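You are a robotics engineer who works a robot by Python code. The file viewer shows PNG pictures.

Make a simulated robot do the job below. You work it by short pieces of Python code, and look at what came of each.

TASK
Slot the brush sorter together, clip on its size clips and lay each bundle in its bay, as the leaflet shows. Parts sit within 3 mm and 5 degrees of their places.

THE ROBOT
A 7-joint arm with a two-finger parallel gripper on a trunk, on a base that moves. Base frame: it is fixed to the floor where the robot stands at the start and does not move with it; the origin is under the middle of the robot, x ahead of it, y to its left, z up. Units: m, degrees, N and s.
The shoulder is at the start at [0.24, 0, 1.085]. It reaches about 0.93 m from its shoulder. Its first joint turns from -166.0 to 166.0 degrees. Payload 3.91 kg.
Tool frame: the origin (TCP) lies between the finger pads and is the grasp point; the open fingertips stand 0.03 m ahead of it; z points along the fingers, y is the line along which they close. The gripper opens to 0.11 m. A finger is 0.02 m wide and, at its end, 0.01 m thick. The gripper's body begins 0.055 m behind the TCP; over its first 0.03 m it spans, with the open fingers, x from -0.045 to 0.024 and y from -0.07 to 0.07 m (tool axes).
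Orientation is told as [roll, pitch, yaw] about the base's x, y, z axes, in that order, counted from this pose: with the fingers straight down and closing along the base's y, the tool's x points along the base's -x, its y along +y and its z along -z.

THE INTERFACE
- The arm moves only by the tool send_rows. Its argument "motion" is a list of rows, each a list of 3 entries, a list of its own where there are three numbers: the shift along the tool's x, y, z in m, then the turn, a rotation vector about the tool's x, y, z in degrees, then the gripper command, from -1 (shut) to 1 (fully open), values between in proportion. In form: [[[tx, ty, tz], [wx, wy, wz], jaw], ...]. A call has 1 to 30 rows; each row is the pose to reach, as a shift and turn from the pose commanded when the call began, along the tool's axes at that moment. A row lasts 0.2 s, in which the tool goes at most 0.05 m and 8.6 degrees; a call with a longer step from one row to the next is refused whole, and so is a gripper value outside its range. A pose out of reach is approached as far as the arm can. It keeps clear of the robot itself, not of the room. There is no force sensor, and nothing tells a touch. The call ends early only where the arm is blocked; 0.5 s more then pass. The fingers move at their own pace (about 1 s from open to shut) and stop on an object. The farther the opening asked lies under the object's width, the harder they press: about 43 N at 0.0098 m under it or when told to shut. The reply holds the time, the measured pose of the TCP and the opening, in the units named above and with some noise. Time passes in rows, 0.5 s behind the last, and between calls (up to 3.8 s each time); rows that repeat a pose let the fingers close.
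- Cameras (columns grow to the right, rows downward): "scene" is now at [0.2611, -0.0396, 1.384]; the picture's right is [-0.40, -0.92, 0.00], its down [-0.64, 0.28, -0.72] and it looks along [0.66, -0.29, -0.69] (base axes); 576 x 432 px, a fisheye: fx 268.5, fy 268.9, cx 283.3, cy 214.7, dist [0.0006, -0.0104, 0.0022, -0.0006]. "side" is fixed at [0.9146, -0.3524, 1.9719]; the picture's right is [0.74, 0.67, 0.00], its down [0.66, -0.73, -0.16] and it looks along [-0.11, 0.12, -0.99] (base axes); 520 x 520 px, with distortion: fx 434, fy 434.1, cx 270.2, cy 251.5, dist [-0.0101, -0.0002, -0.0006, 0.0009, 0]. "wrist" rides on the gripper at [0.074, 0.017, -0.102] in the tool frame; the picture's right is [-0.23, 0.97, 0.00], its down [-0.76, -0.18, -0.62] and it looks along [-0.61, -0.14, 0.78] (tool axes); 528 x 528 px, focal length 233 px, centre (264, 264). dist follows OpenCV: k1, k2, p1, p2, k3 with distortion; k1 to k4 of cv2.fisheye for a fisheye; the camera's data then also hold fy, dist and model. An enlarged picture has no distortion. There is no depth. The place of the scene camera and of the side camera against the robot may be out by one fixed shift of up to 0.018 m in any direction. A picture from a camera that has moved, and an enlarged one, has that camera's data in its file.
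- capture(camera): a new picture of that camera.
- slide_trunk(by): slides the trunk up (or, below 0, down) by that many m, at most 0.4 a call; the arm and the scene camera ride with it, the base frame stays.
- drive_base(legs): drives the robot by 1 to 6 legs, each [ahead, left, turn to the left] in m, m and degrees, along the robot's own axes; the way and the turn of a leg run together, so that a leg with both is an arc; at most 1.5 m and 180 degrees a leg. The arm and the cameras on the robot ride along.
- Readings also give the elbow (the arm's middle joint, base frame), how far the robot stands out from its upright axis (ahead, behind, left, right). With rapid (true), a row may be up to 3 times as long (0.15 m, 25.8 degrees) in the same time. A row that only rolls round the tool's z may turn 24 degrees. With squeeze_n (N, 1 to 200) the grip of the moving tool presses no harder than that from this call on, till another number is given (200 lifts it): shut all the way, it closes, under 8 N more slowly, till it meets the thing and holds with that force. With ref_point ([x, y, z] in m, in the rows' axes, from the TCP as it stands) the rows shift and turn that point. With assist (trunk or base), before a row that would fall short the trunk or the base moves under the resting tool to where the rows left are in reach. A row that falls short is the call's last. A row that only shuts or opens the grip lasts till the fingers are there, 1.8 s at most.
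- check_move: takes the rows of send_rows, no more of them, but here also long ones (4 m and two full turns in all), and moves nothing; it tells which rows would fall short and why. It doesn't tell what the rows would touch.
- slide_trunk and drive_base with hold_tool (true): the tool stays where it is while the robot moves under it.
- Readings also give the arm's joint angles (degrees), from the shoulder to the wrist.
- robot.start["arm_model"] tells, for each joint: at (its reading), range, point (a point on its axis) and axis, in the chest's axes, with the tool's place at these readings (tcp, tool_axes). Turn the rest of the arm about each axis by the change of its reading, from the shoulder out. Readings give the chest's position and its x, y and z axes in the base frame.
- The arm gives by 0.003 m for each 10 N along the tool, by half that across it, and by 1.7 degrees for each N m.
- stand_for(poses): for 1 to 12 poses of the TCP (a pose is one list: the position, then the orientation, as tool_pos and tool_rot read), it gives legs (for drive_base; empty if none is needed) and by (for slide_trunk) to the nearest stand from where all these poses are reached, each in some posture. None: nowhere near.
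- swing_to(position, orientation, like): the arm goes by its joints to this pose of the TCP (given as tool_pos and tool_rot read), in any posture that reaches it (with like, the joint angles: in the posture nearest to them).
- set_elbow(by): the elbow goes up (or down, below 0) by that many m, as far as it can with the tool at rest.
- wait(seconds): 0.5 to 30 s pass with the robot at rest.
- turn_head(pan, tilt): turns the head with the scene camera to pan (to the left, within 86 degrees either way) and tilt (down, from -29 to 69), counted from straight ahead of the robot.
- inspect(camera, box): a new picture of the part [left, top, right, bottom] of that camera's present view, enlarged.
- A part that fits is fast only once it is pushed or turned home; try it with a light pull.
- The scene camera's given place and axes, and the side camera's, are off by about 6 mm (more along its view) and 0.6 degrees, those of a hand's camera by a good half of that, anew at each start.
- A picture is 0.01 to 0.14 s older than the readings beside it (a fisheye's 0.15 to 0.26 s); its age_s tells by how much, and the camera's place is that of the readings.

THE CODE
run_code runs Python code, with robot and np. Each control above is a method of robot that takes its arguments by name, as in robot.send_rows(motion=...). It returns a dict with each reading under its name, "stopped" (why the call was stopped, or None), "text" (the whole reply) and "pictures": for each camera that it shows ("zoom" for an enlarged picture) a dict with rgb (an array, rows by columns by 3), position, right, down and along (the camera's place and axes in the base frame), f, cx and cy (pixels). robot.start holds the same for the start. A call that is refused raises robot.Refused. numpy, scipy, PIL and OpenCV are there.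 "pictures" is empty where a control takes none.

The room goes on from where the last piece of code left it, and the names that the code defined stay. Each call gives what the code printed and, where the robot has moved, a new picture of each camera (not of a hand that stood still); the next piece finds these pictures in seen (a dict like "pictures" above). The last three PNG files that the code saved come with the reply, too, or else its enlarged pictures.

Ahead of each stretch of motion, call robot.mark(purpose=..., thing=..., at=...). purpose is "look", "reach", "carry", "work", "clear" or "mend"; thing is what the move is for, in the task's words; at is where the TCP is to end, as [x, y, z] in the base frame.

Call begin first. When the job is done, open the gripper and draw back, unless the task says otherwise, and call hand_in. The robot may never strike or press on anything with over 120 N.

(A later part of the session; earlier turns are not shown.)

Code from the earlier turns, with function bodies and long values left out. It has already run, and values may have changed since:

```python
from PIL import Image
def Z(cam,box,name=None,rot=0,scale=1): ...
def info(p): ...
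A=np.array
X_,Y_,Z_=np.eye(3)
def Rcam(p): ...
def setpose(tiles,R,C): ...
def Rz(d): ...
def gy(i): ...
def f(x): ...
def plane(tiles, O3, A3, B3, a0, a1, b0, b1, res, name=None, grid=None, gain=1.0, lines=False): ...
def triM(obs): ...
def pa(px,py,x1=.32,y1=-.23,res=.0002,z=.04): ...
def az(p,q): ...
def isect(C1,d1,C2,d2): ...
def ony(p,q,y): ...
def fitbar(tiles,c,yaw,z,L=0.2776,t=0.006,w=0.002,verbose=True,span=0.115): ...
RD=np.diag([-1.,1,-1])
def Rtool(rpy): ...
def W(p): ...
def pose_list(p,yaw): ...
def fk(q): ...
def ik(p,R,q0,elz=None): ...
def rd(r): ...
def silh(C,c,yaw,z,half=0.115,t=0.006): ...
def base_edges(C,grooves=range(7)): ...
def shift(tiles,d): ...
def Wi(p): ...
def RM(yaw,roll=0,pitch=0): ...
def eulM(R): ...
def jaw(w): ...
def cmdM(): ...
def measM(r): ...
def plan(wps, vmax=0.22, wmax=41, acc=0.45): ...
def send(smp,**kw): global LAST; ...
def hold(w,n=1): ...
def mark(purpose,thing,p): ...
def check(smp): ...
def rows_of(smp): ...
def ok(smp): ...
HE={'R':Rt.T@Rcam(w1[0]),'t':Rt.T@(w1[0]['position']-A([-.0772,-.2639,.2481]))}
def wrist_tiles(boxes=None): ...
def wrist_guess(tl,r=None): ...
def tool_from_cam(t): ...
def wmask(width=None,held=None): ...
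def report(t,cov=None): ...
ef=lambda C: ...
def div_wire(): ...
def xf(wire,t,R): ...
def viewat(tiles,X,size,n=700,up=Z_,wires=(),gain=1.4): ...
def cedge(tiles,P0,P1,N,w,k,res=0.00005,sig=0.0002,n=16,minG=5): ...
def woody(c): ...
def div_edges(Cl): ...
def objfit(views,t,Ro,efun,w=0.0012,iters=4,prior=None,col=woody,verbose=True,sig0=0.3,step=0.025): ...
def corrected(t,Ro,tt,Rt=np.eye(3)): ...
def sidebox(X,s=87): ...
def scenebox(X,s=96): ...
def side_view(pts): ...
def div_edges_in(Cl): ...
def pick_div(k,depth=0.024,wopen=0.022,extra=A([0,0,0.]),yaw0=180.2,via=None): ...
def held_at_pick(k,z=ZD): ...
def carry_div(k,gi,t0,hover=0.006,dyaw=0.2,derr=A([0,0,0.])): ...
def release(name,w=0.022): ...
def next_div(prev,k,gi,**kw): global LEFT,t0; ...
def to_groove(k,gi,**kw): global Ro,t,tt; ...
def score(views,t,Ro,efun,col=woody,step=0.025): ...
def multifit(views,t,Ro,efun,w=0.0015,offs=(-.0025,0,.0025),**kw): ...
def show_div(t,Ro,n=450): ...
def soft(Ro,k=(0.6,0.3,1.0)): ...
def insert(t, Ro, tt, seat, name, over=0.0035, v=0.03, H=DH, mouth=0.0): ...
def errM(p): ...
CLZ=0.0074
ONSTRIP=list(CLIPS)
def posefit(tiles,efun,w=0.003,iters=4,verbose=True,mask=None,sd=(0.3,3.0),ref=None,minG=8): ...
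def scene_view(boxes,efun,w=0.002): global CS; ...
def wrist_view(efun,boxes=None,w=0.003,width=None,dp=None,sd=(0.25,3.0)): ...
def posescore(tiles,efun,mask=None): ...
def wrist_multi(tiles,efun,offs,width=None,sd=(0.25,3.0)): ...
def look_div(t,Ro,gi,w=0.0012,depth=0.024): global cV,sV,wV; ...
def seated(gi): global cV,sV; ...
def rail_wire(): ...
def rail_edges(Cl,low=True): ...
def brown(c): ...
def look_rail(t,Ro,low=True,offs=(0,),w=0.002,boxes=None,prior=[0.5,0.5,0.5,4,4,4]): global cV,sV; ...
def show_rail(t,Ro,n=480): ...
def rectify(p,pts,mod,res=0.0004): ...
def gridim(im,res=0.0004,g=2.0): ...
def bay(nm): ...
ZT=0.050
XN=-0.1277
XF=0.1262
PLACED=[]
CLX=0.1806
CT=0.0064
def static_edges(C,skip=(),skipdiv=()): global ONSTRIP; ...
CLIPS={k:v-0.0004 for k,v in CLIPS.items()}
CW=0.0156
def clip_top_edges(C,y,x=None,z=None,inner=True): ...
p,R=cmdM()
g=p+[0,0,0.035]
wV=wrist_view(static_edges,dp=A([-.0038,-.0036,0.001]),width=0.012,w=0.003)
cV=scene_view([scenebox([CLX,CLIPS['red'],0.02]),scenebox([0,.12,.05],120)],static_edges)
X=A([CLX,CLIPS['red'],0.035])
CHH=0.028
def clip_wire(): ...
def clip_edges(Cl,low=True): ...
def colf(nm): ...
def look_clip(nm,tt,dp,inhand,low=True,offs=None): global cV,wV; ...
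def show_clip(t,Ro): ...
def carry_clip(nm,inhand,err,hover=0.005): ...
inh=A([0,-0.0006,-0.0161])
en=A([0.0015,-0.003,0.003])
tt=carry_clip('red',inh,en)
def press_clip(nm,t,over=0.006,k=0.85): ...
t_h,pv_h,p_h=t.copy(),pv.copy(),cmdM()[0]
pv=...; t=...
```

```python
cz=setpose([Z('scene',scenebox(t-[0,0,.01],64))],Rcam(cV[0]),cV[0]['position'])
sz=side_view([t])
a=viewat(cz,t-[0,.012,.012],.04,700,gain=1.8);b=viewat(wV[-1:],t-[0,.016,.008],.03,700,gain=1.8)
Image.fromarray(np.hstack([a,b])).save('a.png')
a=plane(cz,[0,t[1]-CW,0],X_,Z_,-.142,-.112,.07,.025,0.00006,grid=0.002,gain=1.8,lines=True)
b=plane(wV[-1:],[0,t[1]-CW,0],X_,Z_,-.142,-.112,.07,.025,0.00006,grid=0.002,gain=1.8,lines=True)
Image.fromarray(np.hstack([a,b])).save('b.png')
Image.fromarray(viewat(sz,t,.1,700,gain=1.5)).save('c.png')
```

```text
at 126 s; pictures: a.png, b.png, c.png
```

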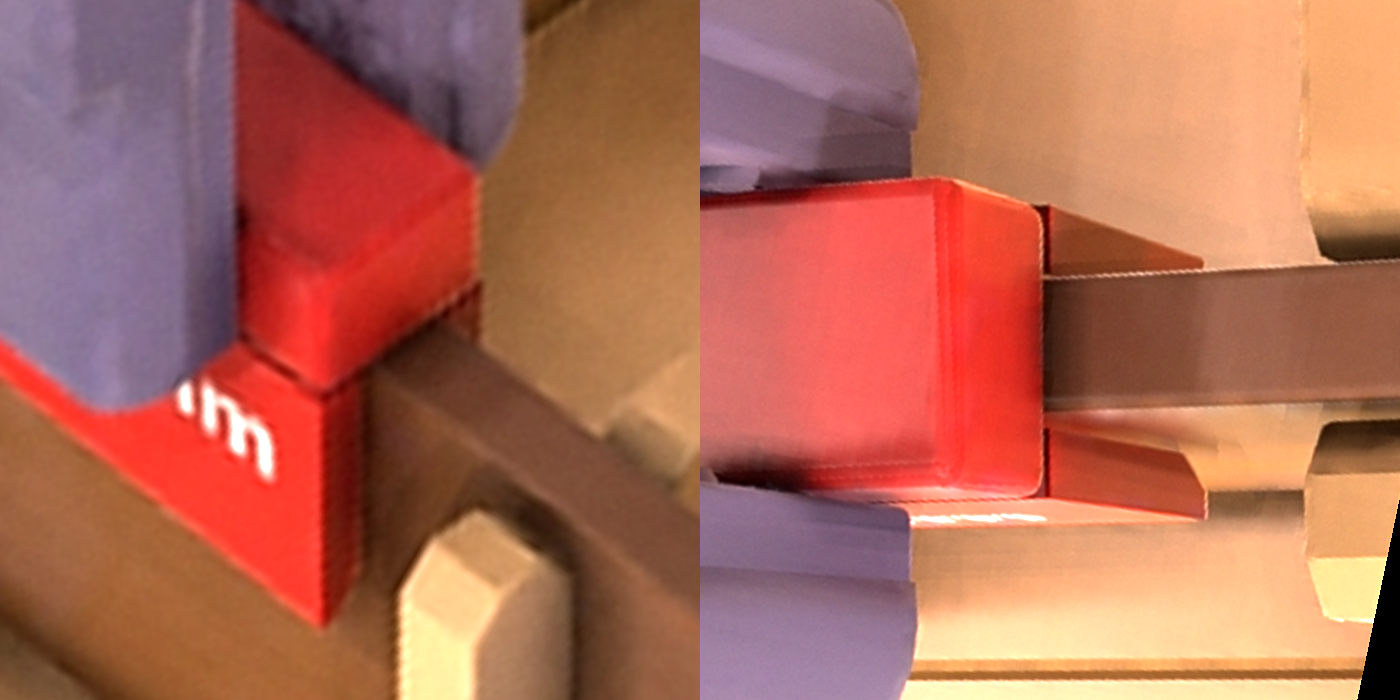

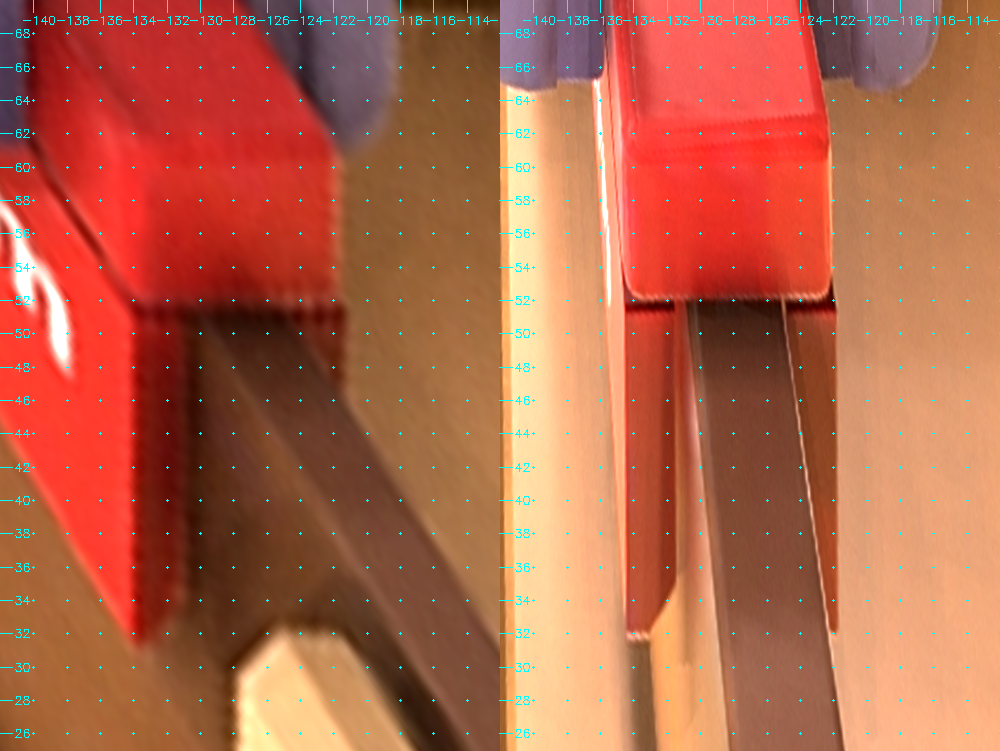

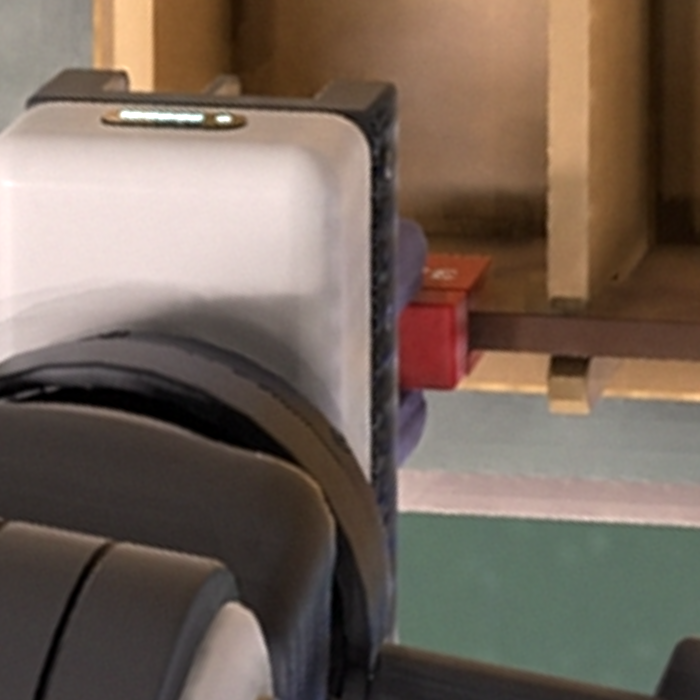

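```python
def allwire():
    w_=[]
    for i in range(7): w_+=xf(div_wire(),A([-0.0006,gy(i),ZT]),np.eye(3))
    w_+=xf(rail_wire(),A([XN,0,ZT]),Rz(90));return [(a,b) for a,b in w_ if a[2]>0.045 and b[2]>0.045]
cz2=scene_view([scenebox([XN,.15,.04]),scenebox([XN,.02,.04]),scenebox([XN,-.12,.04]),scenebox([.06,.1,.05],110),scenebox([0.06,-.1,.05],110)],static_edges)
for i in range(6):
    print(i,[round(x[1]*1e3,2) for x in cedge(cz2,A([XN+.003,gy(i+1)+.008,ZT]),A([XN+.003,gy(i)-.008,ZT]),Z_,0.004,4)],[round(x[1]*1e3,2) for x in cedge(cz2,A([XF+.003,gy(i+1)+.008,ZT]),A([XF+.003,gy(i)-.008,ZT]),Z_,0.004,2)])
Image.fromarray(np.hstack([viewat(cz2,A([XN,.16,.045]),.09,700,wires=allwire(),gain=1.6),viewat(cz2,A([XN,.08,.045]),.09,700,wires=allwire(),gain=1.6)])).save('a.png')
print(info(cz[0]),info(cz2[0]))
```

```text
n 129 med 0.035 out 6 sd [0.018 0.02  0.012] [0.18 0.17 0.22] C [-0.4233 -0.1599  0.5214]
0 [np.float64(0.98)] [np.float64(0.05), np.float64(0.07)]
1 [np.float64(1.67), np.float64(1.09), np.float64(1.17)] [np.float64(-0.12), np.float64(-0.02)]
2 [np.float64(0.83), np.float64(1.14), np.float64(1.08), np.float64(0.66)] [np.float64(-0.36), np.float64(-0.23)]
3 [np.float64(0.59), np.float64(0.66)] [np.float64(-0.43), np.float64(-0.39)]
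4 [np.float64(0.21), np.float64(-0.02), np.float64(0.12), np.float64(0.23)] [np.float64(-0.55), np.float64(0.13)]
5 [np.float64(-0.14), np.float64(-0.18), np.float64(-0.1)] [np.float64(-0.77), np.float64(-0.58)]
{'position': array([-0.42344835, -0.15985684,  0.52238522]), 'right': array([ 0.12822556, -0.99174046,  0.00301093]), 'down': array([-0.80558853, -0.10592711, -0.5829293 ]), 'along': array([ 0.57843351,  0.07232086, -0.8125173 ]), 'f': 1915.4, 'cx': 1229.3, 'cy': 277.6, 'age_s': 0.184} {'position': array([-0.42328975, -0.15985467,  0.52135896]), 'right': array([ 0.12882699, -0.99166238,  0.00305503]), 'down': array([-0.80501851, -0.10637807, -0.58363423]), 'along': array([ 0.57909309,  0.07272848, -0.81201093]), 'f': 1264.0, 'cx': 909.7, 'cy': 263.5, 'age_s': 0.184}
at 126 s; pictures: a.png
```

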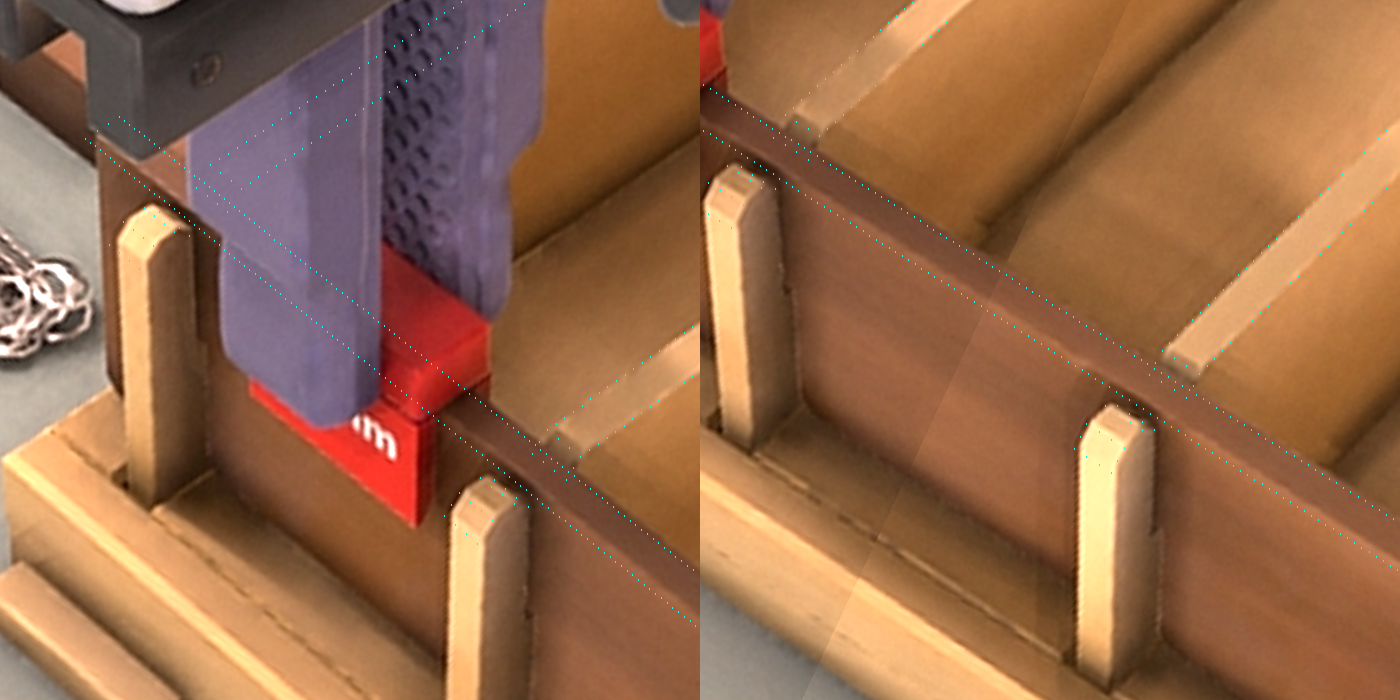

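```python
CHH=0.030;CAP=0.010
def clip_wire():
    prof=[(-CT,0),(CT,0),(CT,-CHH),(.0049,-CHH),(.0033,-CHH+.003),(.0033,-CAP),(-.0033,-CAP),(-.0033,-CHH+.003),(-.0049,-CHH),(-CT,-CHH)];L=[]
    for i in range(len(prof)):
        a,c=prof[i];a2,c2_=prof[(i+1)%len(prof)]
        for b in(-CW,CW): L.append((A([a,b,c]),A([a2,b,c2_])))
        if abs(a)==CT: L.append((A([a,-CW,c]),A([a,CW,c])))
    return L
def clip_edges(Cl,low=True):
    E=[];sy=np.sign(Cl[1]);sx=np.sign(Cl[0]);near=np.linalg.norm(Cl)<0.25;b=.0002
    if near:
        E.append((A([-.002,-sy*(CW-b),-b]),A([.005,-sy*(CW-b),-b]),1))
        E.append((A([-.0025,sy*CW,-CAP+.0004]),A([.0025,sy*CW,-CAP+.0004]),1))
        E.append((A([-sx*CT,sy*CW,-.012]),A([-sx*CT,sy*CW,-.025]),1))
        E.append((A([sx*.0033,sy*CW,-.012]),A([sx*.0033,sy*CW,-.025]),1))
        E.append((A([-sx*(CT-b),sy*.011,-b]),A([-sx*(CT-b),sy*.014,-b]),0.6))
        E.append((A([sx*.0050,sy*CW,-CHH+.0002]),A([sx*.0061,sy*CW,-CHH+.0002]),0.7))
    else:
        E.append((A([sx*CT,-.013,-CHH]),A([sx*CT,.013,-CHH]),1))
        E.append((A([sx*CT,-sy*CW,-.019]),A([sx*CT,-sy*CW,-.028]),1))
        E.append((A([sx*CT,sy*CW,-.012]),A([sx*CT,sy*CW,-.028]),0.5))
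        E.append((A([-sx*CT,sy*CW,-.001]),A([-sx*CT,sy*CW,-.009]),1))
    return E
inh=A([-0.0004,-0.0012,-0.0165])
p,R=cmdM()
mark('work','red size clip',p+[0,0,0.013])
r=send([(p+[0,0,0.005],R,0),(p+[0,0,0.01],R,0),(p+[0,0,0.013],R,0)])
t,Ro,pv=look_clip('red',A([XN,bay('red'),0.062]),A([0,-.004,0.001]),inh,offs=[[0,0,0],[0,0,-.003],[0,.002,0]])
```

```text
t 127.2 rows 3 stopped None | cmd [-127.7  162.8   79.4] [-0.   -0.   90.26] | meas-cmd [-0.1 -3.5  1.2] [-0.2   0.2   0.04] w 0.0119 q [-104.2, 93.3, 85.4, 111.7, 84.9, 93.1, 81.8] chest z 1.0819
n 33 med 0.016 out 0 sd [0.109 0.087 0.058] [0.25 0.31 0.18] C [-0.143   0.0855  0.1837]
   start [0, 0, 0] [-127.9  156.6   82.3] 29.3
   start [0, 0, -0.003] [-127.9  156.6   82.2] 29.3
   start [0, 0.002, 0] [-127.9  158.6   81.3] 2.4
n 33 med 0.011 out 0 sd [0.107 0.086 0.056] [0.24 0.3  0.18] C [-0.1431  0.0858  0.1837]
vis tool [-127.9   156.65   82.25] [-0.21  0.12 90.2 ] | vis-cmd [-0.21 -6.15  2.87] [-0.21  0.12 -0.06] | vis-meas [-0.07 -2.61  1.65] [-0.01 -0.07 -0.1 ]
n 126 med 0.047 out 1 sd [0.021 0.022 0.013] [0.21 0.19 0.24] C [-0.4227 -0.1589  0.518 ]
obj t [-128.02  156.07   63.64] rot [ 0.05  0.31 -0.02] sd [0.2  0.24 0.47] [0.39 0.66 0.19] {0: (6, 0.04), 1: (4, 0.12)}
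in hand [ -0.12  -0.58 -18.61]
at 127 s; pictures: scene, wrist, side, a.png
```

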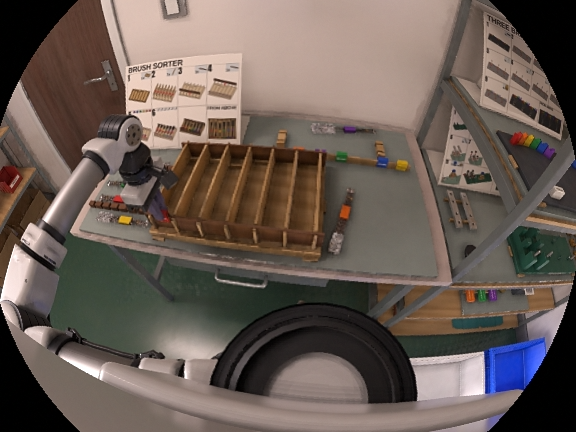

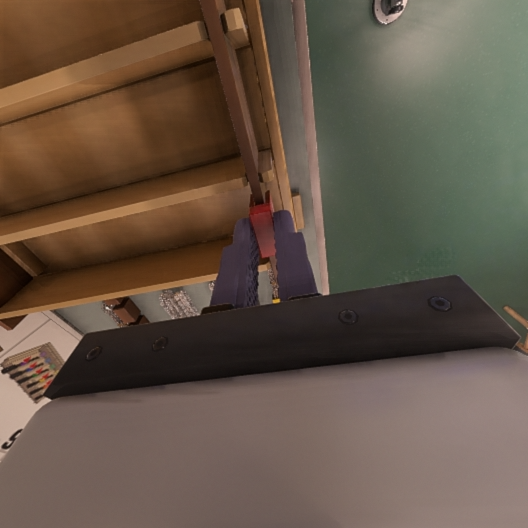

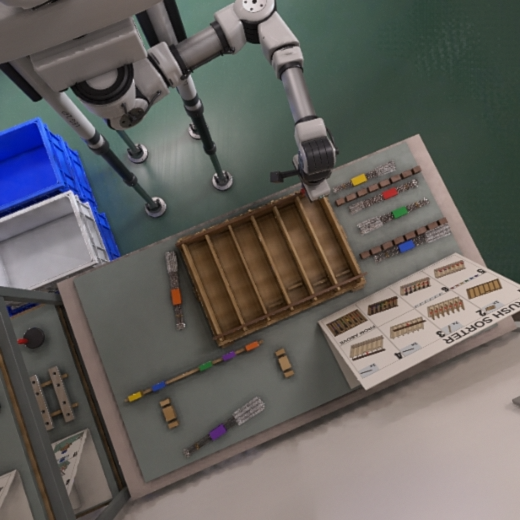

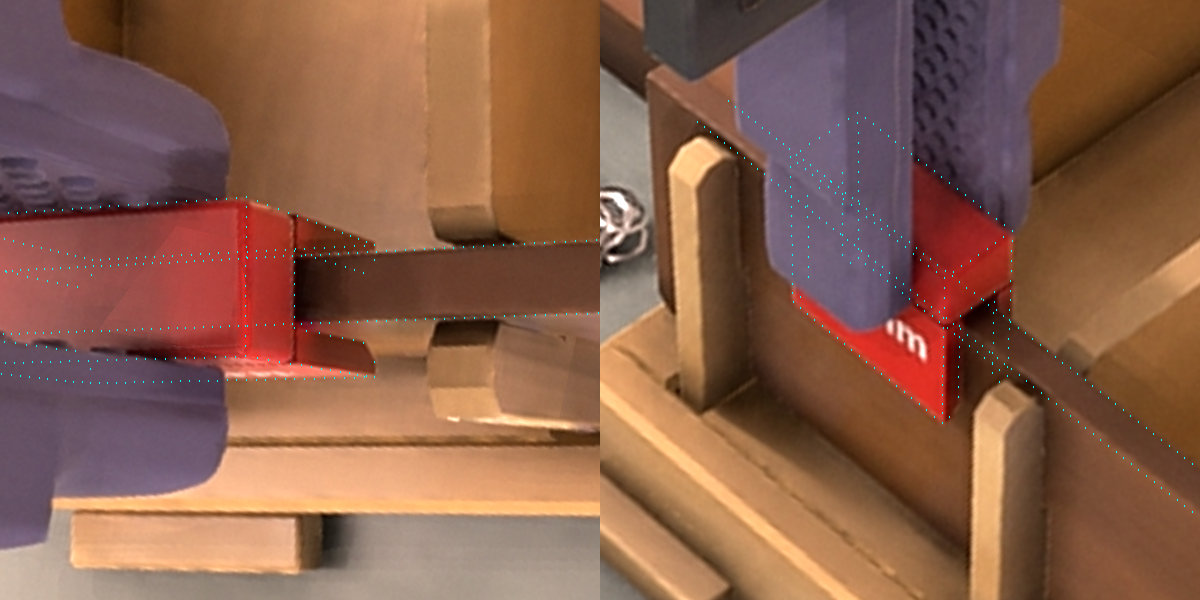

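```python
inh=t-pv
p,R=cmdM();d=A([0,bay('red')-t[1],0]);g=p+d+Z_*(0.060-t[2]-0.002)
mark('work','red size clip',g)
r=send([(p+d*0.6,R,0),(p+d-Z_*0.001,R,0),(g,R,0)])
t,Ro,pv=look_clip('red',A([XN,bay('red'),0.060]),A([0,-.006,0.005]),inh,offs=[[0,0,0],[0,-.002,0],[0,.002,0]])
```

```text
t 128.1 rows 3 stopped None | cmd [-127.7  165.5   73.7] [-0.   -0.   90.26] | meas-cmd [-1.  -2.9  2.8] [-0.2   0.2   0.04] w 0.0119 q [-104.2, 93.0, 85.9, 111.3, 85.4, 92.9, 82.3] chest z 1.0822
n 33 med 0.014 out 0 sd [0.109 0.092 0.057] [0.25 0.3  0.19] C [-0.143   0.0883  0.1801]
   start [0, 0, 0] [-128.   159.5   78.7] 28.0
   start [0, -0.002, 0] [-128.   159.5   78.7] 28.0
   start [0, 0.002, 0] [-128.   159.5   78.7] 28.0
n 33 med 0.011 out 0 sd [0.105 0.091 0.056] [0.25 0.29 0.18] C [-0.1431  0.0886  0.1802]
vis tool [-128.01  159.49   78.7 ] [-0.19  0.17 90.24] | vis-cmd [-0.32 -5.99  4.96] [-0.19  0.17 -0.02] | vis-meas [ 0.72 -3.1   2.2 ] [ 0.01 -0.03 -0.06]
n 127 med 0.029 out 5 sd [0.023 0.023 0.011] [0.2  0.19 0.21] C [-0.4222 -0.1589  0.5173]
obj t [-128.33  158.45   61.19] rot [-0.28  0.27  0.01] sd [0.18 0.27 0.36] [0.6  0.49 0.18] {0: (6, 0.04), 1: (4, 0.07)}
in hand [ -0.32  -1.04 -17.51]
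at 128 s; pictures: scene, wrist, side, a.png
```

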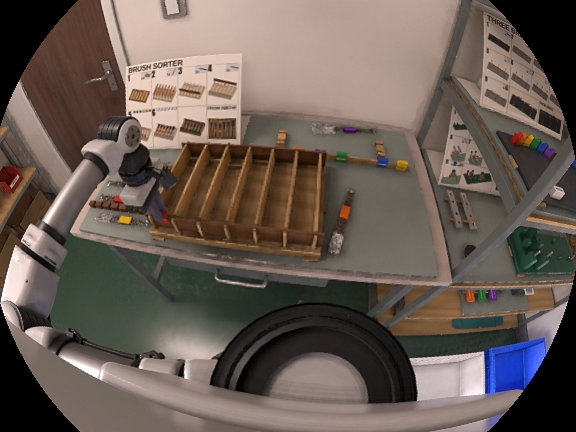

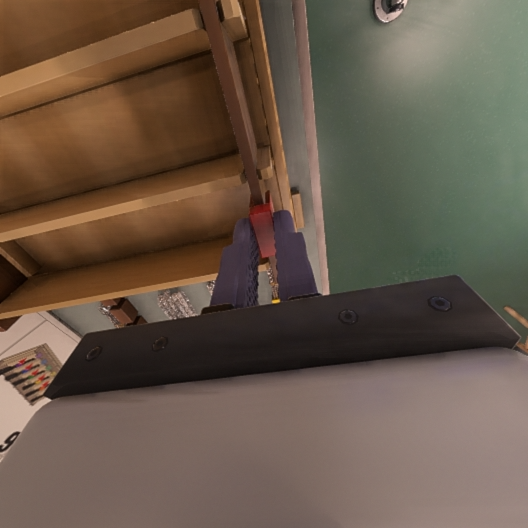

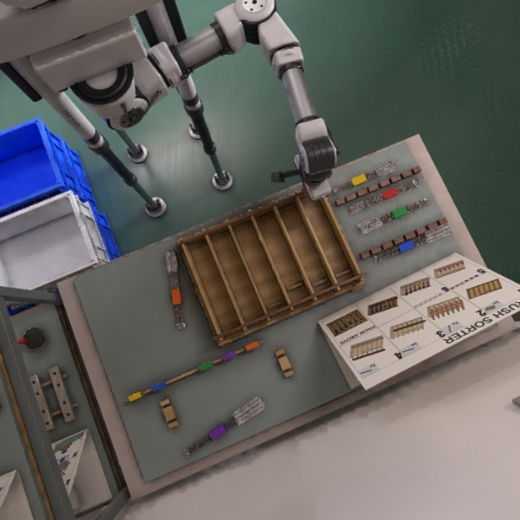

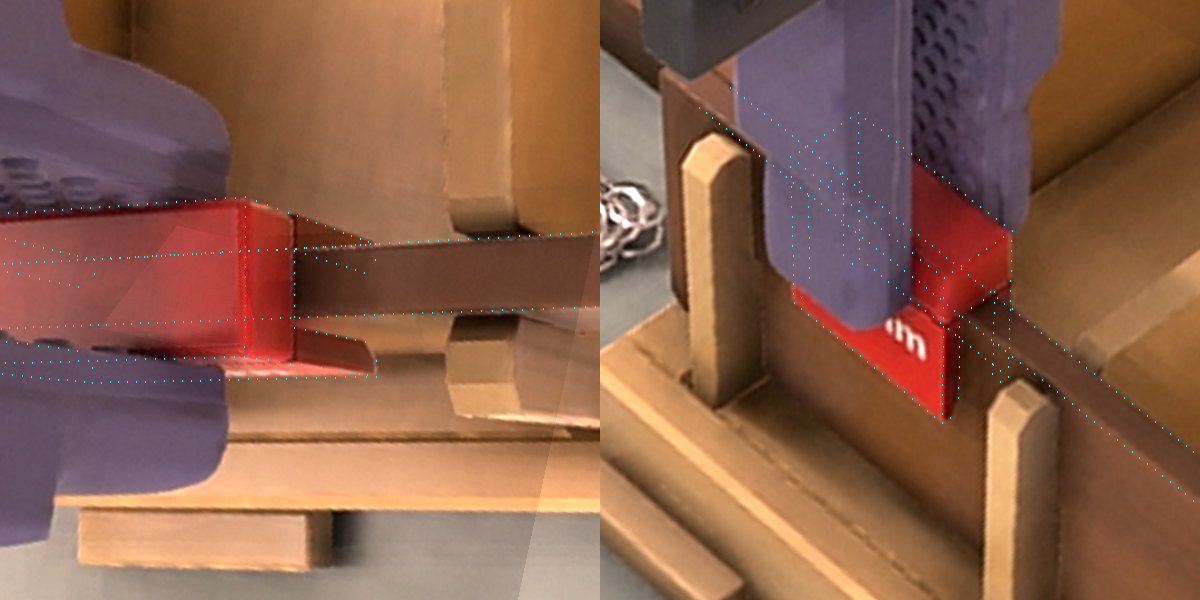

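```python
def err_pick(y): return A([-0.0038,np.interp(y,[-.45,-.32,-.13],[-.003,-.0036,-.0045]),0.0012])
def fit_inhand(nm):
    tl=[Z('wrist',[215,175,303,263])];Rt=RM(90.26,0,0);v=setpose(tl,Rt@HE['R'],Rt@HE['t']);best=None
    for dy in(-.004,-.002,0,.002,.004):
        for dz in(-.021,-.018,-.015):
            a,b=objfit([(v,None)],A([-.0003,dy,dz]),np.eye(3),clip_edges,col=colf(nm),w=0.0012,iters=3,prior=[0.3,0.3,0.15,0.6,3,3],step=0.012,verbose=False)
            s_=score([(v,None)],a,b,clip_edges,colf(nm),0.012)
            if best is None or s_>best[0]: best=(s_,a,b)
    print('in hand',(best[1]*1e3).round(2),round(best[0],1));return best[1],v
def next_clip(prev,nm):
    p,R=cmdM();mark('clear',prev+' size clip',p+[0,0,0.002])
    send([(p+[0,0,0.002],R,0.026)]);PLACED.append(prev)
    p,R=cmdM();g=A([CLX,CLIPS[nm],CLZ+0.018])-err_pick(CLIPS[nm]);Rg=RM(90.26)
    smp=plan([dict(p=[p[0],p[1],0.112],blend=0.015,v=0.15),dict(p=[g[0],g[1],0.108],R=Rg,blend=0.022),dict(p=g,v=0.11)])
    assert ok(smp)
    mark('reach',nm+' size clip',g);r=send(smp+[(g,Rg,0.0)])
    assert 0.0105<r['width']<0.0135 and not r['stopped']
    ONSTRIP.remove(nm)
    ih,v=fit_inhand(nm)
    Image.fromarray(viewat(v,ih-[0,.005,.012],.06,600,wires=xf(clip_wire(),ih,np.eye(3)))).save('a.png')
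    return ih
print('red, as a check:');fit_inhand('red')
inh=next_clip('red','orange')
```

```text
red, as a check:
in hand [ -0.32  -1.07 -17.25] 11.5
t 128.8 rows 1 stopped None | cmd [-127.7  165.5   75.7] [-0.   -0.   90.26] | meas-cmd [-0.7 -3.3 -1.9] [-0.3   0.2   0.04] w 0.0262 q [-104.3, 93.0, 86.0, 111.4, 85.5, 92.8, 82.3] chest z 1.0818
t 133.0 rows 17 stopped None | cmd [ 184.4 -124.9   24.2] [ 0.    0.   90.26] | meas-cmd [ 0.4 -2.4  0.1] [-0.2   0.2   0.04] w 0.0121 q [-41.3, 91.7, 94.1, 72.3, 86.8, 86.6, 58.8] chest z 1.082
in hand [ -0.27  -0.75 -15.98] 11.5
at 133 s; pictures: scene, wrist, side, a.png
```

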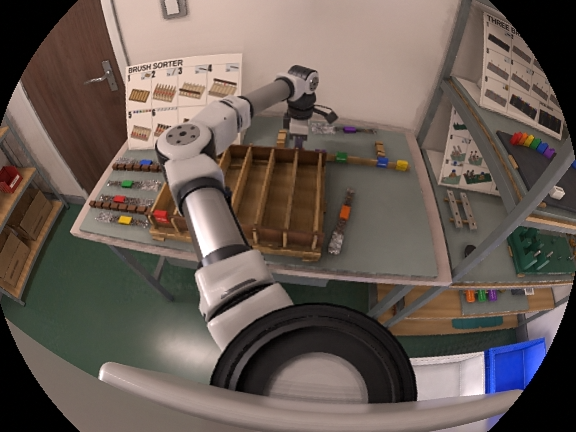

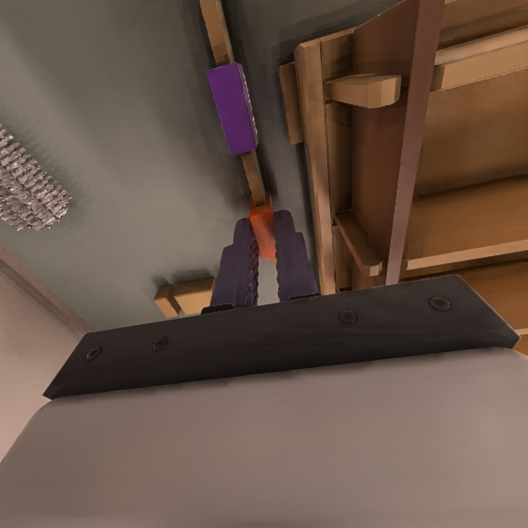

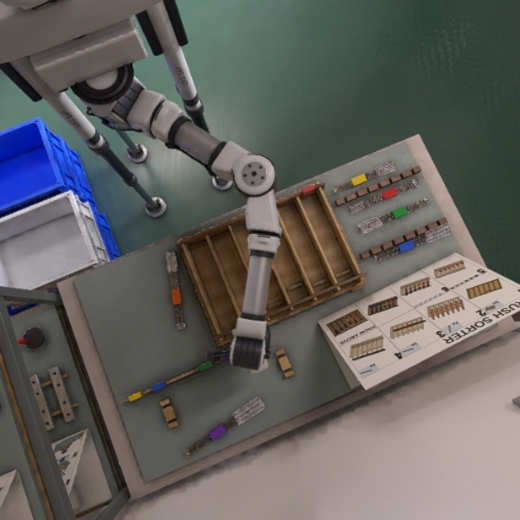

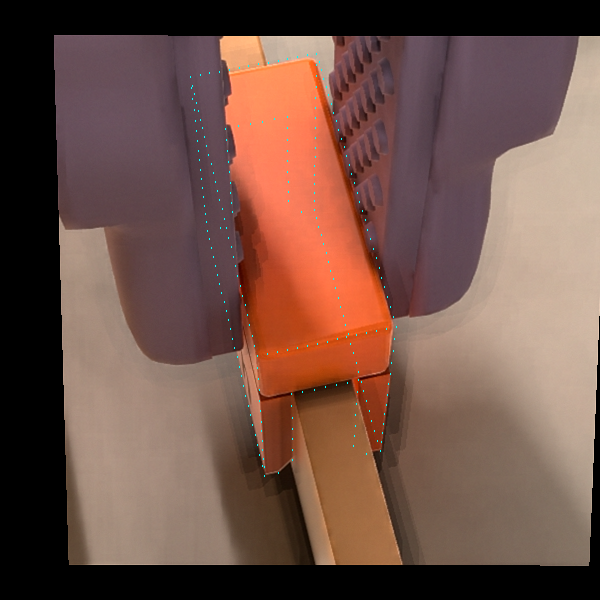

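```python
def carry_clip(nm,inhand,err,hover=0.005):
    p,R=cmdM();tt=A([XN,bay(nm),ZT+CHH+hover]);tg=tt-inhand-err
    smp=plan([dict(p=[p[0],p[1],0.122],blend=0.03,v=0.13),dict(p=[tg[0],tg[1],0.121],R=RM(90.26),blend=0.02),dict(p=tg,v=0.06)])
    assert ok(smp)
    mark('carry',nm+' size clip',tg);send(smp);return tt
def static_edges_w(C):
    E=static_edges(C)
    return E+[e for e in E if e[2] is X_ or abs(e[2][0])>0.5]*2
def look_clip(nm,tt,dp,inhand,low=True,offs=None):
    global cV,wV
    wV=wrist_view(static_edges,dp=dp,width=0.012,w=0.002,boxes=[[150,0,340,190],[320,0,510,190],[0,0,190,190],[0,150,190,340],[150,130,340,320],[215,175,303,263]])
    p,R=cmdM();p=p+dp;R=Rcam(wV[0])@HE['R'].T;w0=setpose(wV,Rcam(wV[0]),p+R@HE['t'])
    best=None
    for o in offs or [[0,dy,0] for dy in(-.003,0,.003)]:
        t_=posefit(shift(w0,o),static_edges,w=0.002,iters=3,mask=wmask(0.012),sd=(0.25,3),verbose=False);s_=posescore(t_,static_edges,wmask(0.012))
        if best is None or s_>best[0]: best=(s_,t_)
    w0=best[1];best=None
    for dx in(-.005,-.0025,0,.0025,.005):
        t_=posefit(shift(w0,[dx,0,0]),static_edges_w,w=0.0015,iters=2,mask=wmask(0.012),sd=(0.25,3),verbose=False);s_=posescore(t_,static_edges_w,wmask(0.012))
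        if best is None or s_>best[0]: best=(s_,t_)
    wV=best[1];print('score',round(best[0],1));pv,Rv=report(wV)
    cV=scene_view([scenebox(tt-[0,0,.02]),scenebox([0,.12,.05],120),scenebox([0,-.1,.05],120)],static_edges)
    Ro=Rz(eulM(Rv)[2]-90.26)
    t,Ro=objfit([(wV[-1:],None),(cV,None)],pv+inhand,Ro,lambda C: clip_edges(C,low),col=colf(nm),w=0.0012,iters=4,prior=[0.4,0.3,0.15,0.6,1,1],step=0.012)
    print('in hand',((t-pv)*1e3).round(2),'| off place',((t-A([XN,bay(nm),ZT+CAP]))*1e3).round(2))
    show_clip(t,Ro);return t,Ro,pv
en=A([0.0002,-0.0035,0.0017])
tt=carry_clip('orange',inh,en)
t,Ro,pv=look_clip('orange',tt,en,inh)
```

```text
t 136.4 rows 15 stopped None | cmd [-127.6   99.5   99.3] [ 0.    0.   90.26] | meas-cmd [ 1.2 -3.7  1.2] [-0.3   0.2  -0.06] w 0.0121 q [-102.6, 94.0, 82.9, 120.1, 82.6, 94.3, 71.6] chest z 1.0865
n 39 med 0.024 out 0 sd [0.105 0.055 0.028] [0.19 0.31 0.17] C [-0.1425  0.0231  0.2029]
score 43.0
vis tool [-127.55   94.31  101.53] [-0.13  0.28 90.2 ] | vis-cmd [ 0.08 -5.19  2.25] [-0.13  0.28 -0.06] | vis-meas [-1.16 -1.51  1.03] [ 0.17  0.08 -0.  ]
n 102 med 0.035 out 1 sd [0.025 0.025 0.013] [0.21 0.22 0.23] C [-0.4222 -0.159   0.5223]
obj t [-128.25   92.53   88.15] rot [ 0.11 -0.22 -0.08] sd [0.21 0.33 0.42] [0.5  0.54 0.18] {0: (5, 0.06), 1: (4, 0.11)}
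in hand [ -0.7   -1.78 -13.38] | off place [-0.55 -2.72 28.15]
at 136 s; pictures: scene, wrist, side, a.png
```

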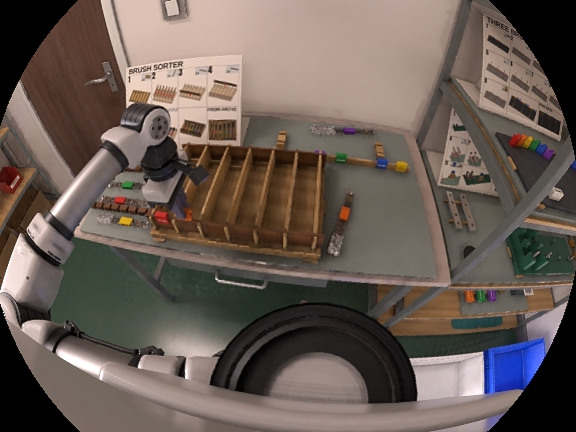

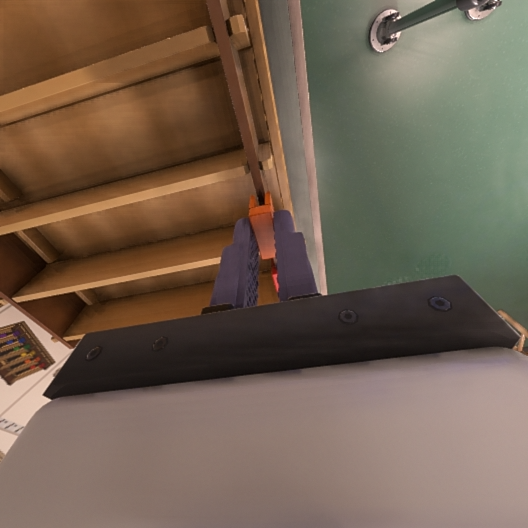

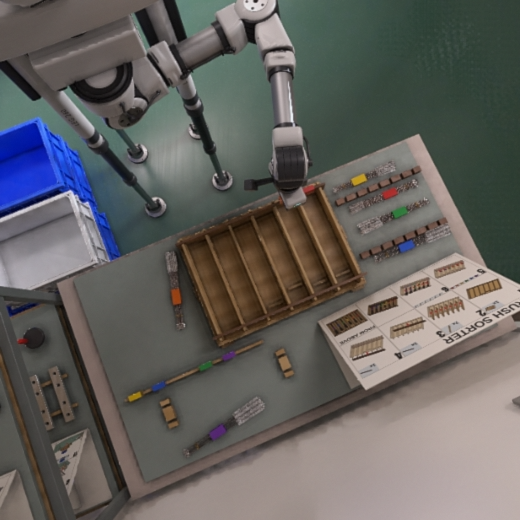

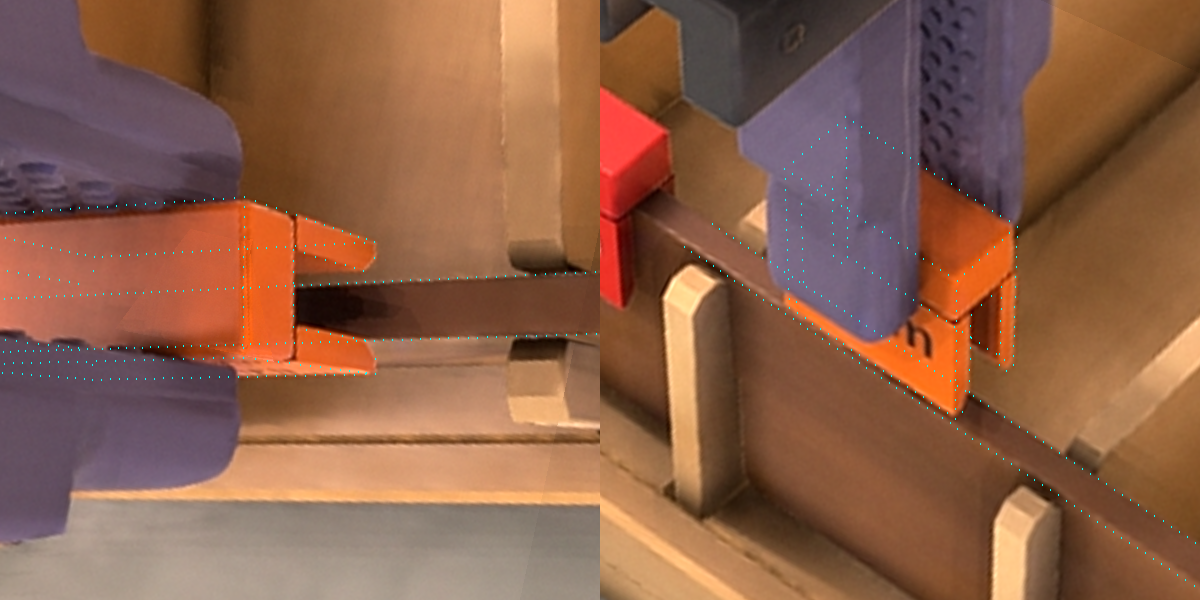

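```python
def press_clip(nm,t,over=0.0025,k=0.9):
    p,R=cmdM();d=A([(XN-0.0002-t[0])*k,(bay(nm)-t[1]),0]);drop=float(np.clip(t[2]-CHH-ZT-0.002,0.0003,0.005))
    p1=p+d-Z_*drop;p2=p+d+Z_*(ZT+CAP-over-t[2])
    mark('work',nm+' size clip',p2)
    return send(plan([dict(p=p1,v=0.01,blend=0.0005),dict(p=p2,v=0.03)]))
def after_press(nm,pvh,inh):
    seat=A([XN,bay(nm),ZT+CAP]);return look_clip(nm,seat,seat-inh-cmdM()[0]+[0,0,.001],inh,offs=[[0,0,0],[0,-.002,0],[0,.002,0],[0,0,.004]])
te=0.75*(pv+inh)+0.25*t
r=press_clip('orange',te)
t,Ro,pv=after_press('orange',pv,inh);print('wrist only',((pv+inh-A([XN,bay('orange'),ZT+CAP]))*1e3).round(2))
```

```text
t 138.1 rows 7 stopped None | cmd [-127.6  101.5   70.6] [ 0.    0.   90.26] | meas-cmd [ 0.4 -2.8  5. ] [-0.2   0.1   0.04] w 0.0121 q [-102.8, 92.3, 85.9, 120.3, 85.7, 92.5, 71.9] chest z 1.086
n 32 med 0.017 out 0 sd [0.103 0.088 0.055] [0.24 0.27 0.17] C [-0.1428  0.0255  0.1785]
score 33.0
vis tool [-127.62   96.75   77.18] [-1.10e-01  7.00e-02  9.02e+01] | vis-cmd [-0.02 -4.7   6.6 ] [-0.11  0.07 -0.06] | vis-meas [-0.46 -1.91  1.58] [ 0.09 -0.03 -0.1 ]
n 101 med 0.038 out 3 sd [0.02  0.024 0.012] [0.21 0.19 0.24] C [-0.4228 -0.1595  0.523 ]
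obj t [-127.9    96.19   60.77] rot [-0.27  0.05 -0.05] sd [0.15 0.17 0.32] [0.54 0.3  0.18] {0: (5, 0.04), 1: (4, 0.04)}
in hand [ -0.27  -0.57 -16.41] | off place [-0.2   0.94  0.77]
wrist only [-0.2   0.75  1.2 ]
at 138 s; pictures: scene, wrist, side, a.png
```

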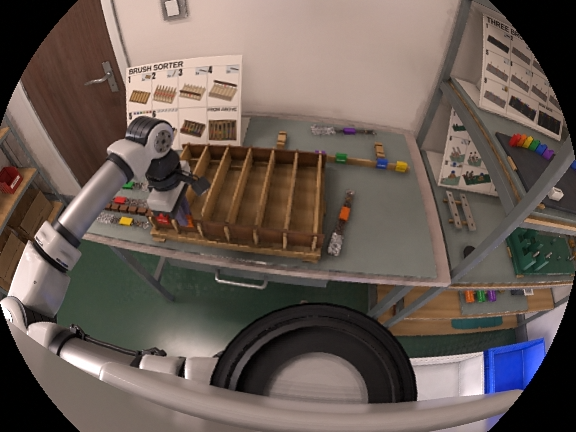

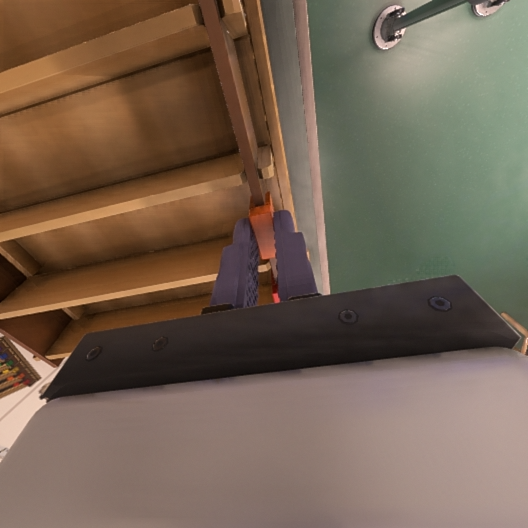

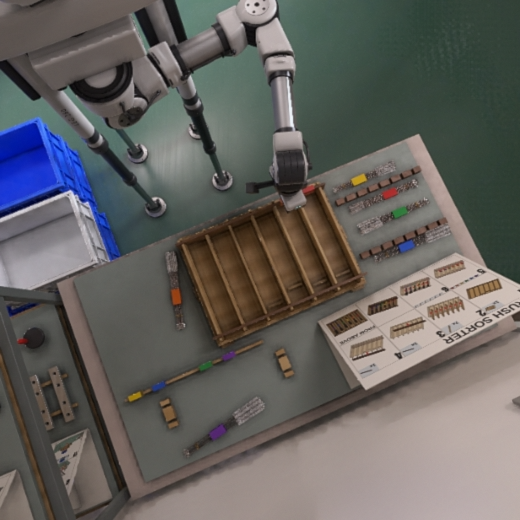

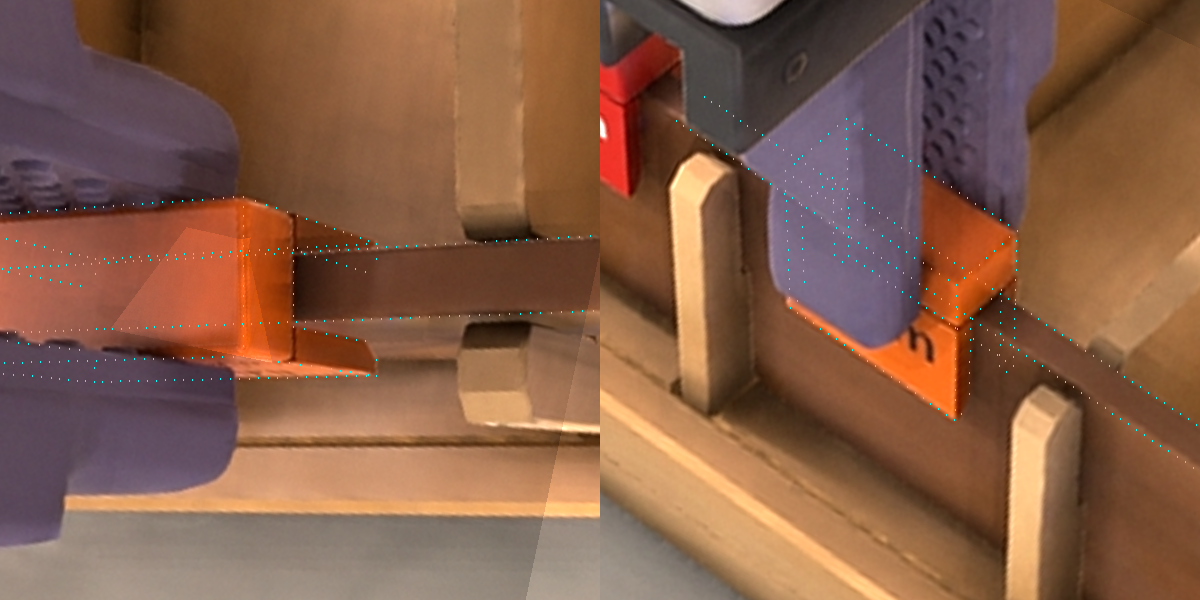

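```python
inh=next_clip('orange','yellow')
assert abs(inh[1])<0.004 and -0.022<inh[2]<-0.012
en=A([0.0002,-0.0042,0.002])
tt=carry_clip('yellow',inh,en)
t,Ro,pv=look_clip('yellow',tt,en,inh);print('wrist only',((pv+inh-A([XN,bay('yellow'),ZT+CAP]))*1e3).round(2))
```

```text
t 139.0 rows 1 stopped None | cmd [-127.6  101.5   72.6] [ 0.    0.   90.26] | meas-cmd [ 0.9 -2.2  0.3] [-0.2   0.2   0.04] w 0.026 q [-102.7, 92.2, 86.1, 120.3, 85.8, 92.4, 71.9] chest z 1.0857
t 144.2 rows 22 stopped None | cmd [ 184.4 -443.8   24.2] [ 0.    0.   90.26] | meas-cmd [-0.5 -1.4 -0.9] [-0.2  -0.4   0.04] w 0.0122 q [-4.2, 91.5, 95.8, 54.4, 85.5, 85.8, 39.6] chest z 1.0854
in hand [  0.4    4.04 -18.82] 6.0
Traceback (most recent call last):
  File "code85", line 3, in <module>
    assert abs(inh[1])<0.004 and -0.022<inh[2]<-0.012
           ^^^^^^^^^^^^^^^^^^^^^^^^^^^^^^^^^^^^^^^^^^
AssertionError
at 144 s; pictures: scene, wrist, side, a.png
```

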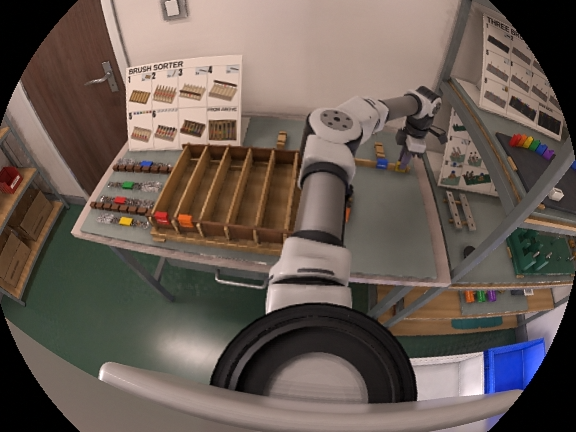

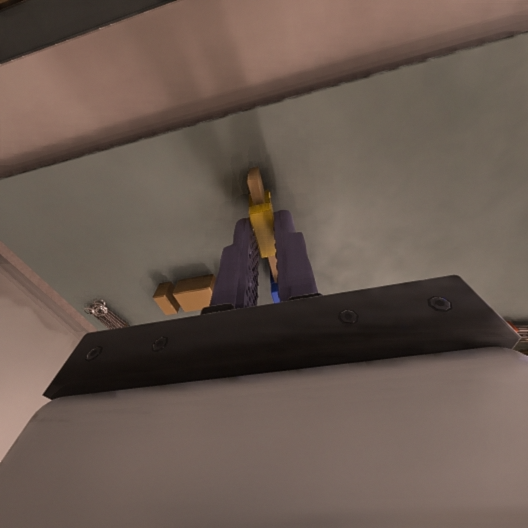

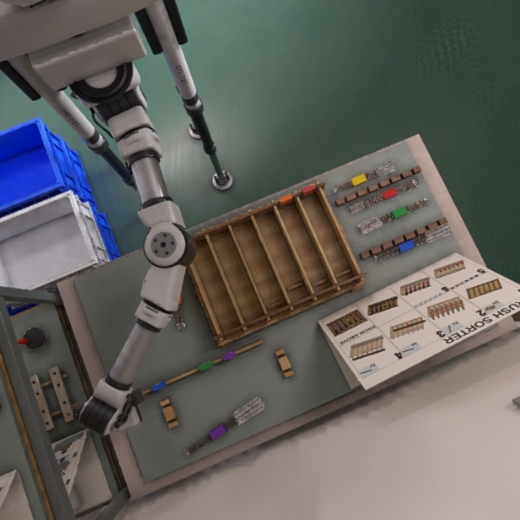

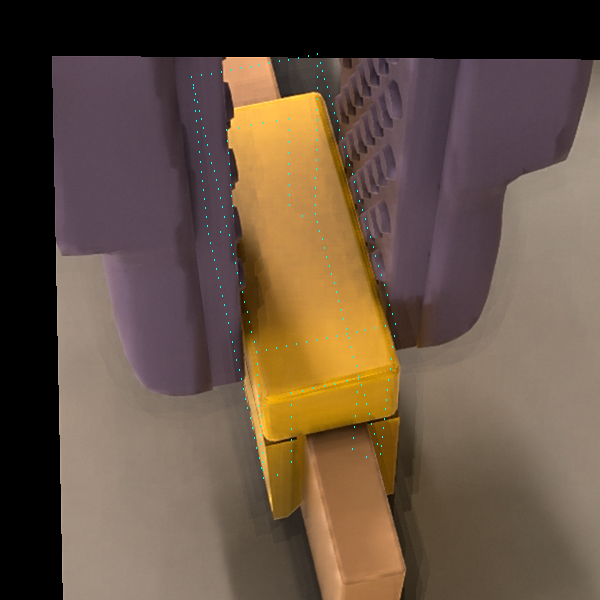

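```python
def colf(nm):
    def f(c):
        r_,g_,b_=c
        return {'red':r_>1.8*g_ and r_>1.6*b_,'orange':r_>1.6*g_ and r_>2.4*b_,'yellow':g_>1.85*b_ and r_>2.2*b_ and g_>0.62*r_,'green':g_>1.08*r_ and g_>1.15*b_,'blue':b_>1.25*r_ and b_>1.2*g_,'purple':b_>1.45*g_ and r_>1.2*g_}[nm]
    return f
def fit_inhand(nm,show=True):
    tl=[Z('wrist',[215,175,303,263])];Rt=RM(90.26,0,0);v=setpose(tl,Rt@HE['R'],Rt@HE['t']);best=None
    for dy in(-.004,-.003,-.002,-.001,0,.001,.002,.003):
        for dz in(-.020,-.017,-.014):
            a,b=objfit([(v,None)],A([-.0003,dy,dz]),np.eye(3),clip_edges,col=colf(nm),w=0.0012,iters=3,prior=[0.3,0.3,0.15,0.6,3,3],step=0.012,verbose=False)
            s_=score([(v,None)],a,b,clip_edges,colf(nm),0.012)
            if best is None or s_>best[0]: best=(s_,a,b)
    ih=best[1];print('in hand',(ih*1e3).round(2),round(best[0],1))
    Image.fromarray(viewat(v,ih-[0,.005,.012],.06,600,wires=xf(clip_wire(),ih,best[2]))).save('b.png')
    return ih,v
inh,_=fit_inhand('yellow')
```

```text
in hand [  2.07   3.52 -30.47] 9.8
at 144 s; pictures: b.png
```

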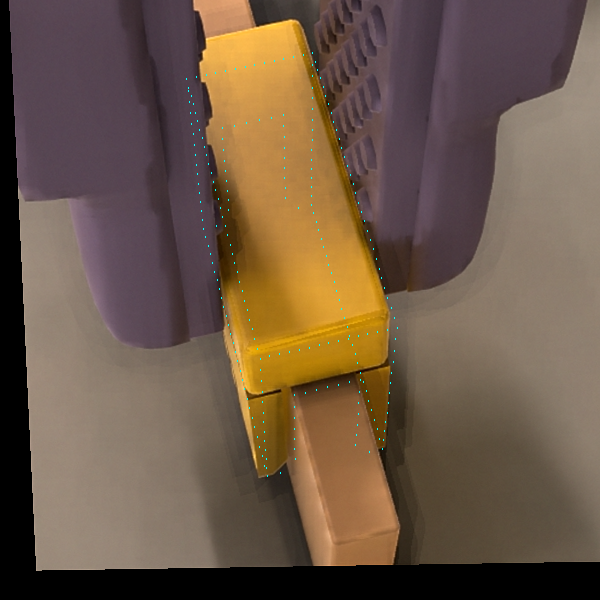

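```python
def fit_inhand(nm,verbose=False):
    tl=[Z('wrist',[215,175,303,263])];Rt=RM(90.26,0,0);v=setpose(tl,Rt@HE['R'],Rt@HE['t']);cands=[]
    for dy in np.arange(-.005,.0041,.001):
        for dz in(-.0185,-.0155):
            a,b=objfit([(v,None)],A([-.0003,dy,dz]),np.eye(3),clip_edges,col=colf(nm),w=0.001,iters=3,prior=[0.3,0.3,0.15,0.4,2,1.0],step=0.012,verbose=False)
            if abs(a[2]+.017)<.005: cands.append((score([(v,None)],a,b,clip_edges,colf(nm),0.012),a,b))
    cands.sort(key=lambda x:-x[0])
    if verbose:
        for c in cands[:8]: print(round(c[0],1),(c[1]*1e3).round(2),eulM(c[2]@RD).round(2))
    best=cands[0];ih=best[1];print('in hand',(ih*1e3).round(2),round(best[0],1))
    Image.fromarray(viewat(v,ih-[0,.005,.012],.06,600,wires=xf(clip_wire(),ih,best[2]))).save('b.png')
    return ih,v
inh,_=fit_inhand('yellow',True)
```

```text
7.8 [ -0.04  -1.49 -16.92] [-0.15 -0.15  0.01]
7.7 [ -0.03  -1.46 -16.97] [-0.16 -0.15  0.02]
7.7 [ -0.08  -1.69 -16.59] [-0.13 -0.13  0.01]
7.6 [ -0.11  -1.72 -16.53] [-0.11 -0.12  0.01]
7.6 [ -0.12  -1.75 -16.49] [-0.09 -0.12  0.01]
7.6 [ -0.03   2.62 -15.03] [-0.11 -0.04  0.01]
7.6 [ -0.02   2.67 -15.13] [-0.12 -0.03  0.01]
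7.4 [ -0.37  -1.39 -17.07] [-0.15 -0.01  0.  ]
in hand [ -0.04  -1.49 -16.92] 7.8
at 144 s; pictures: b.png
```

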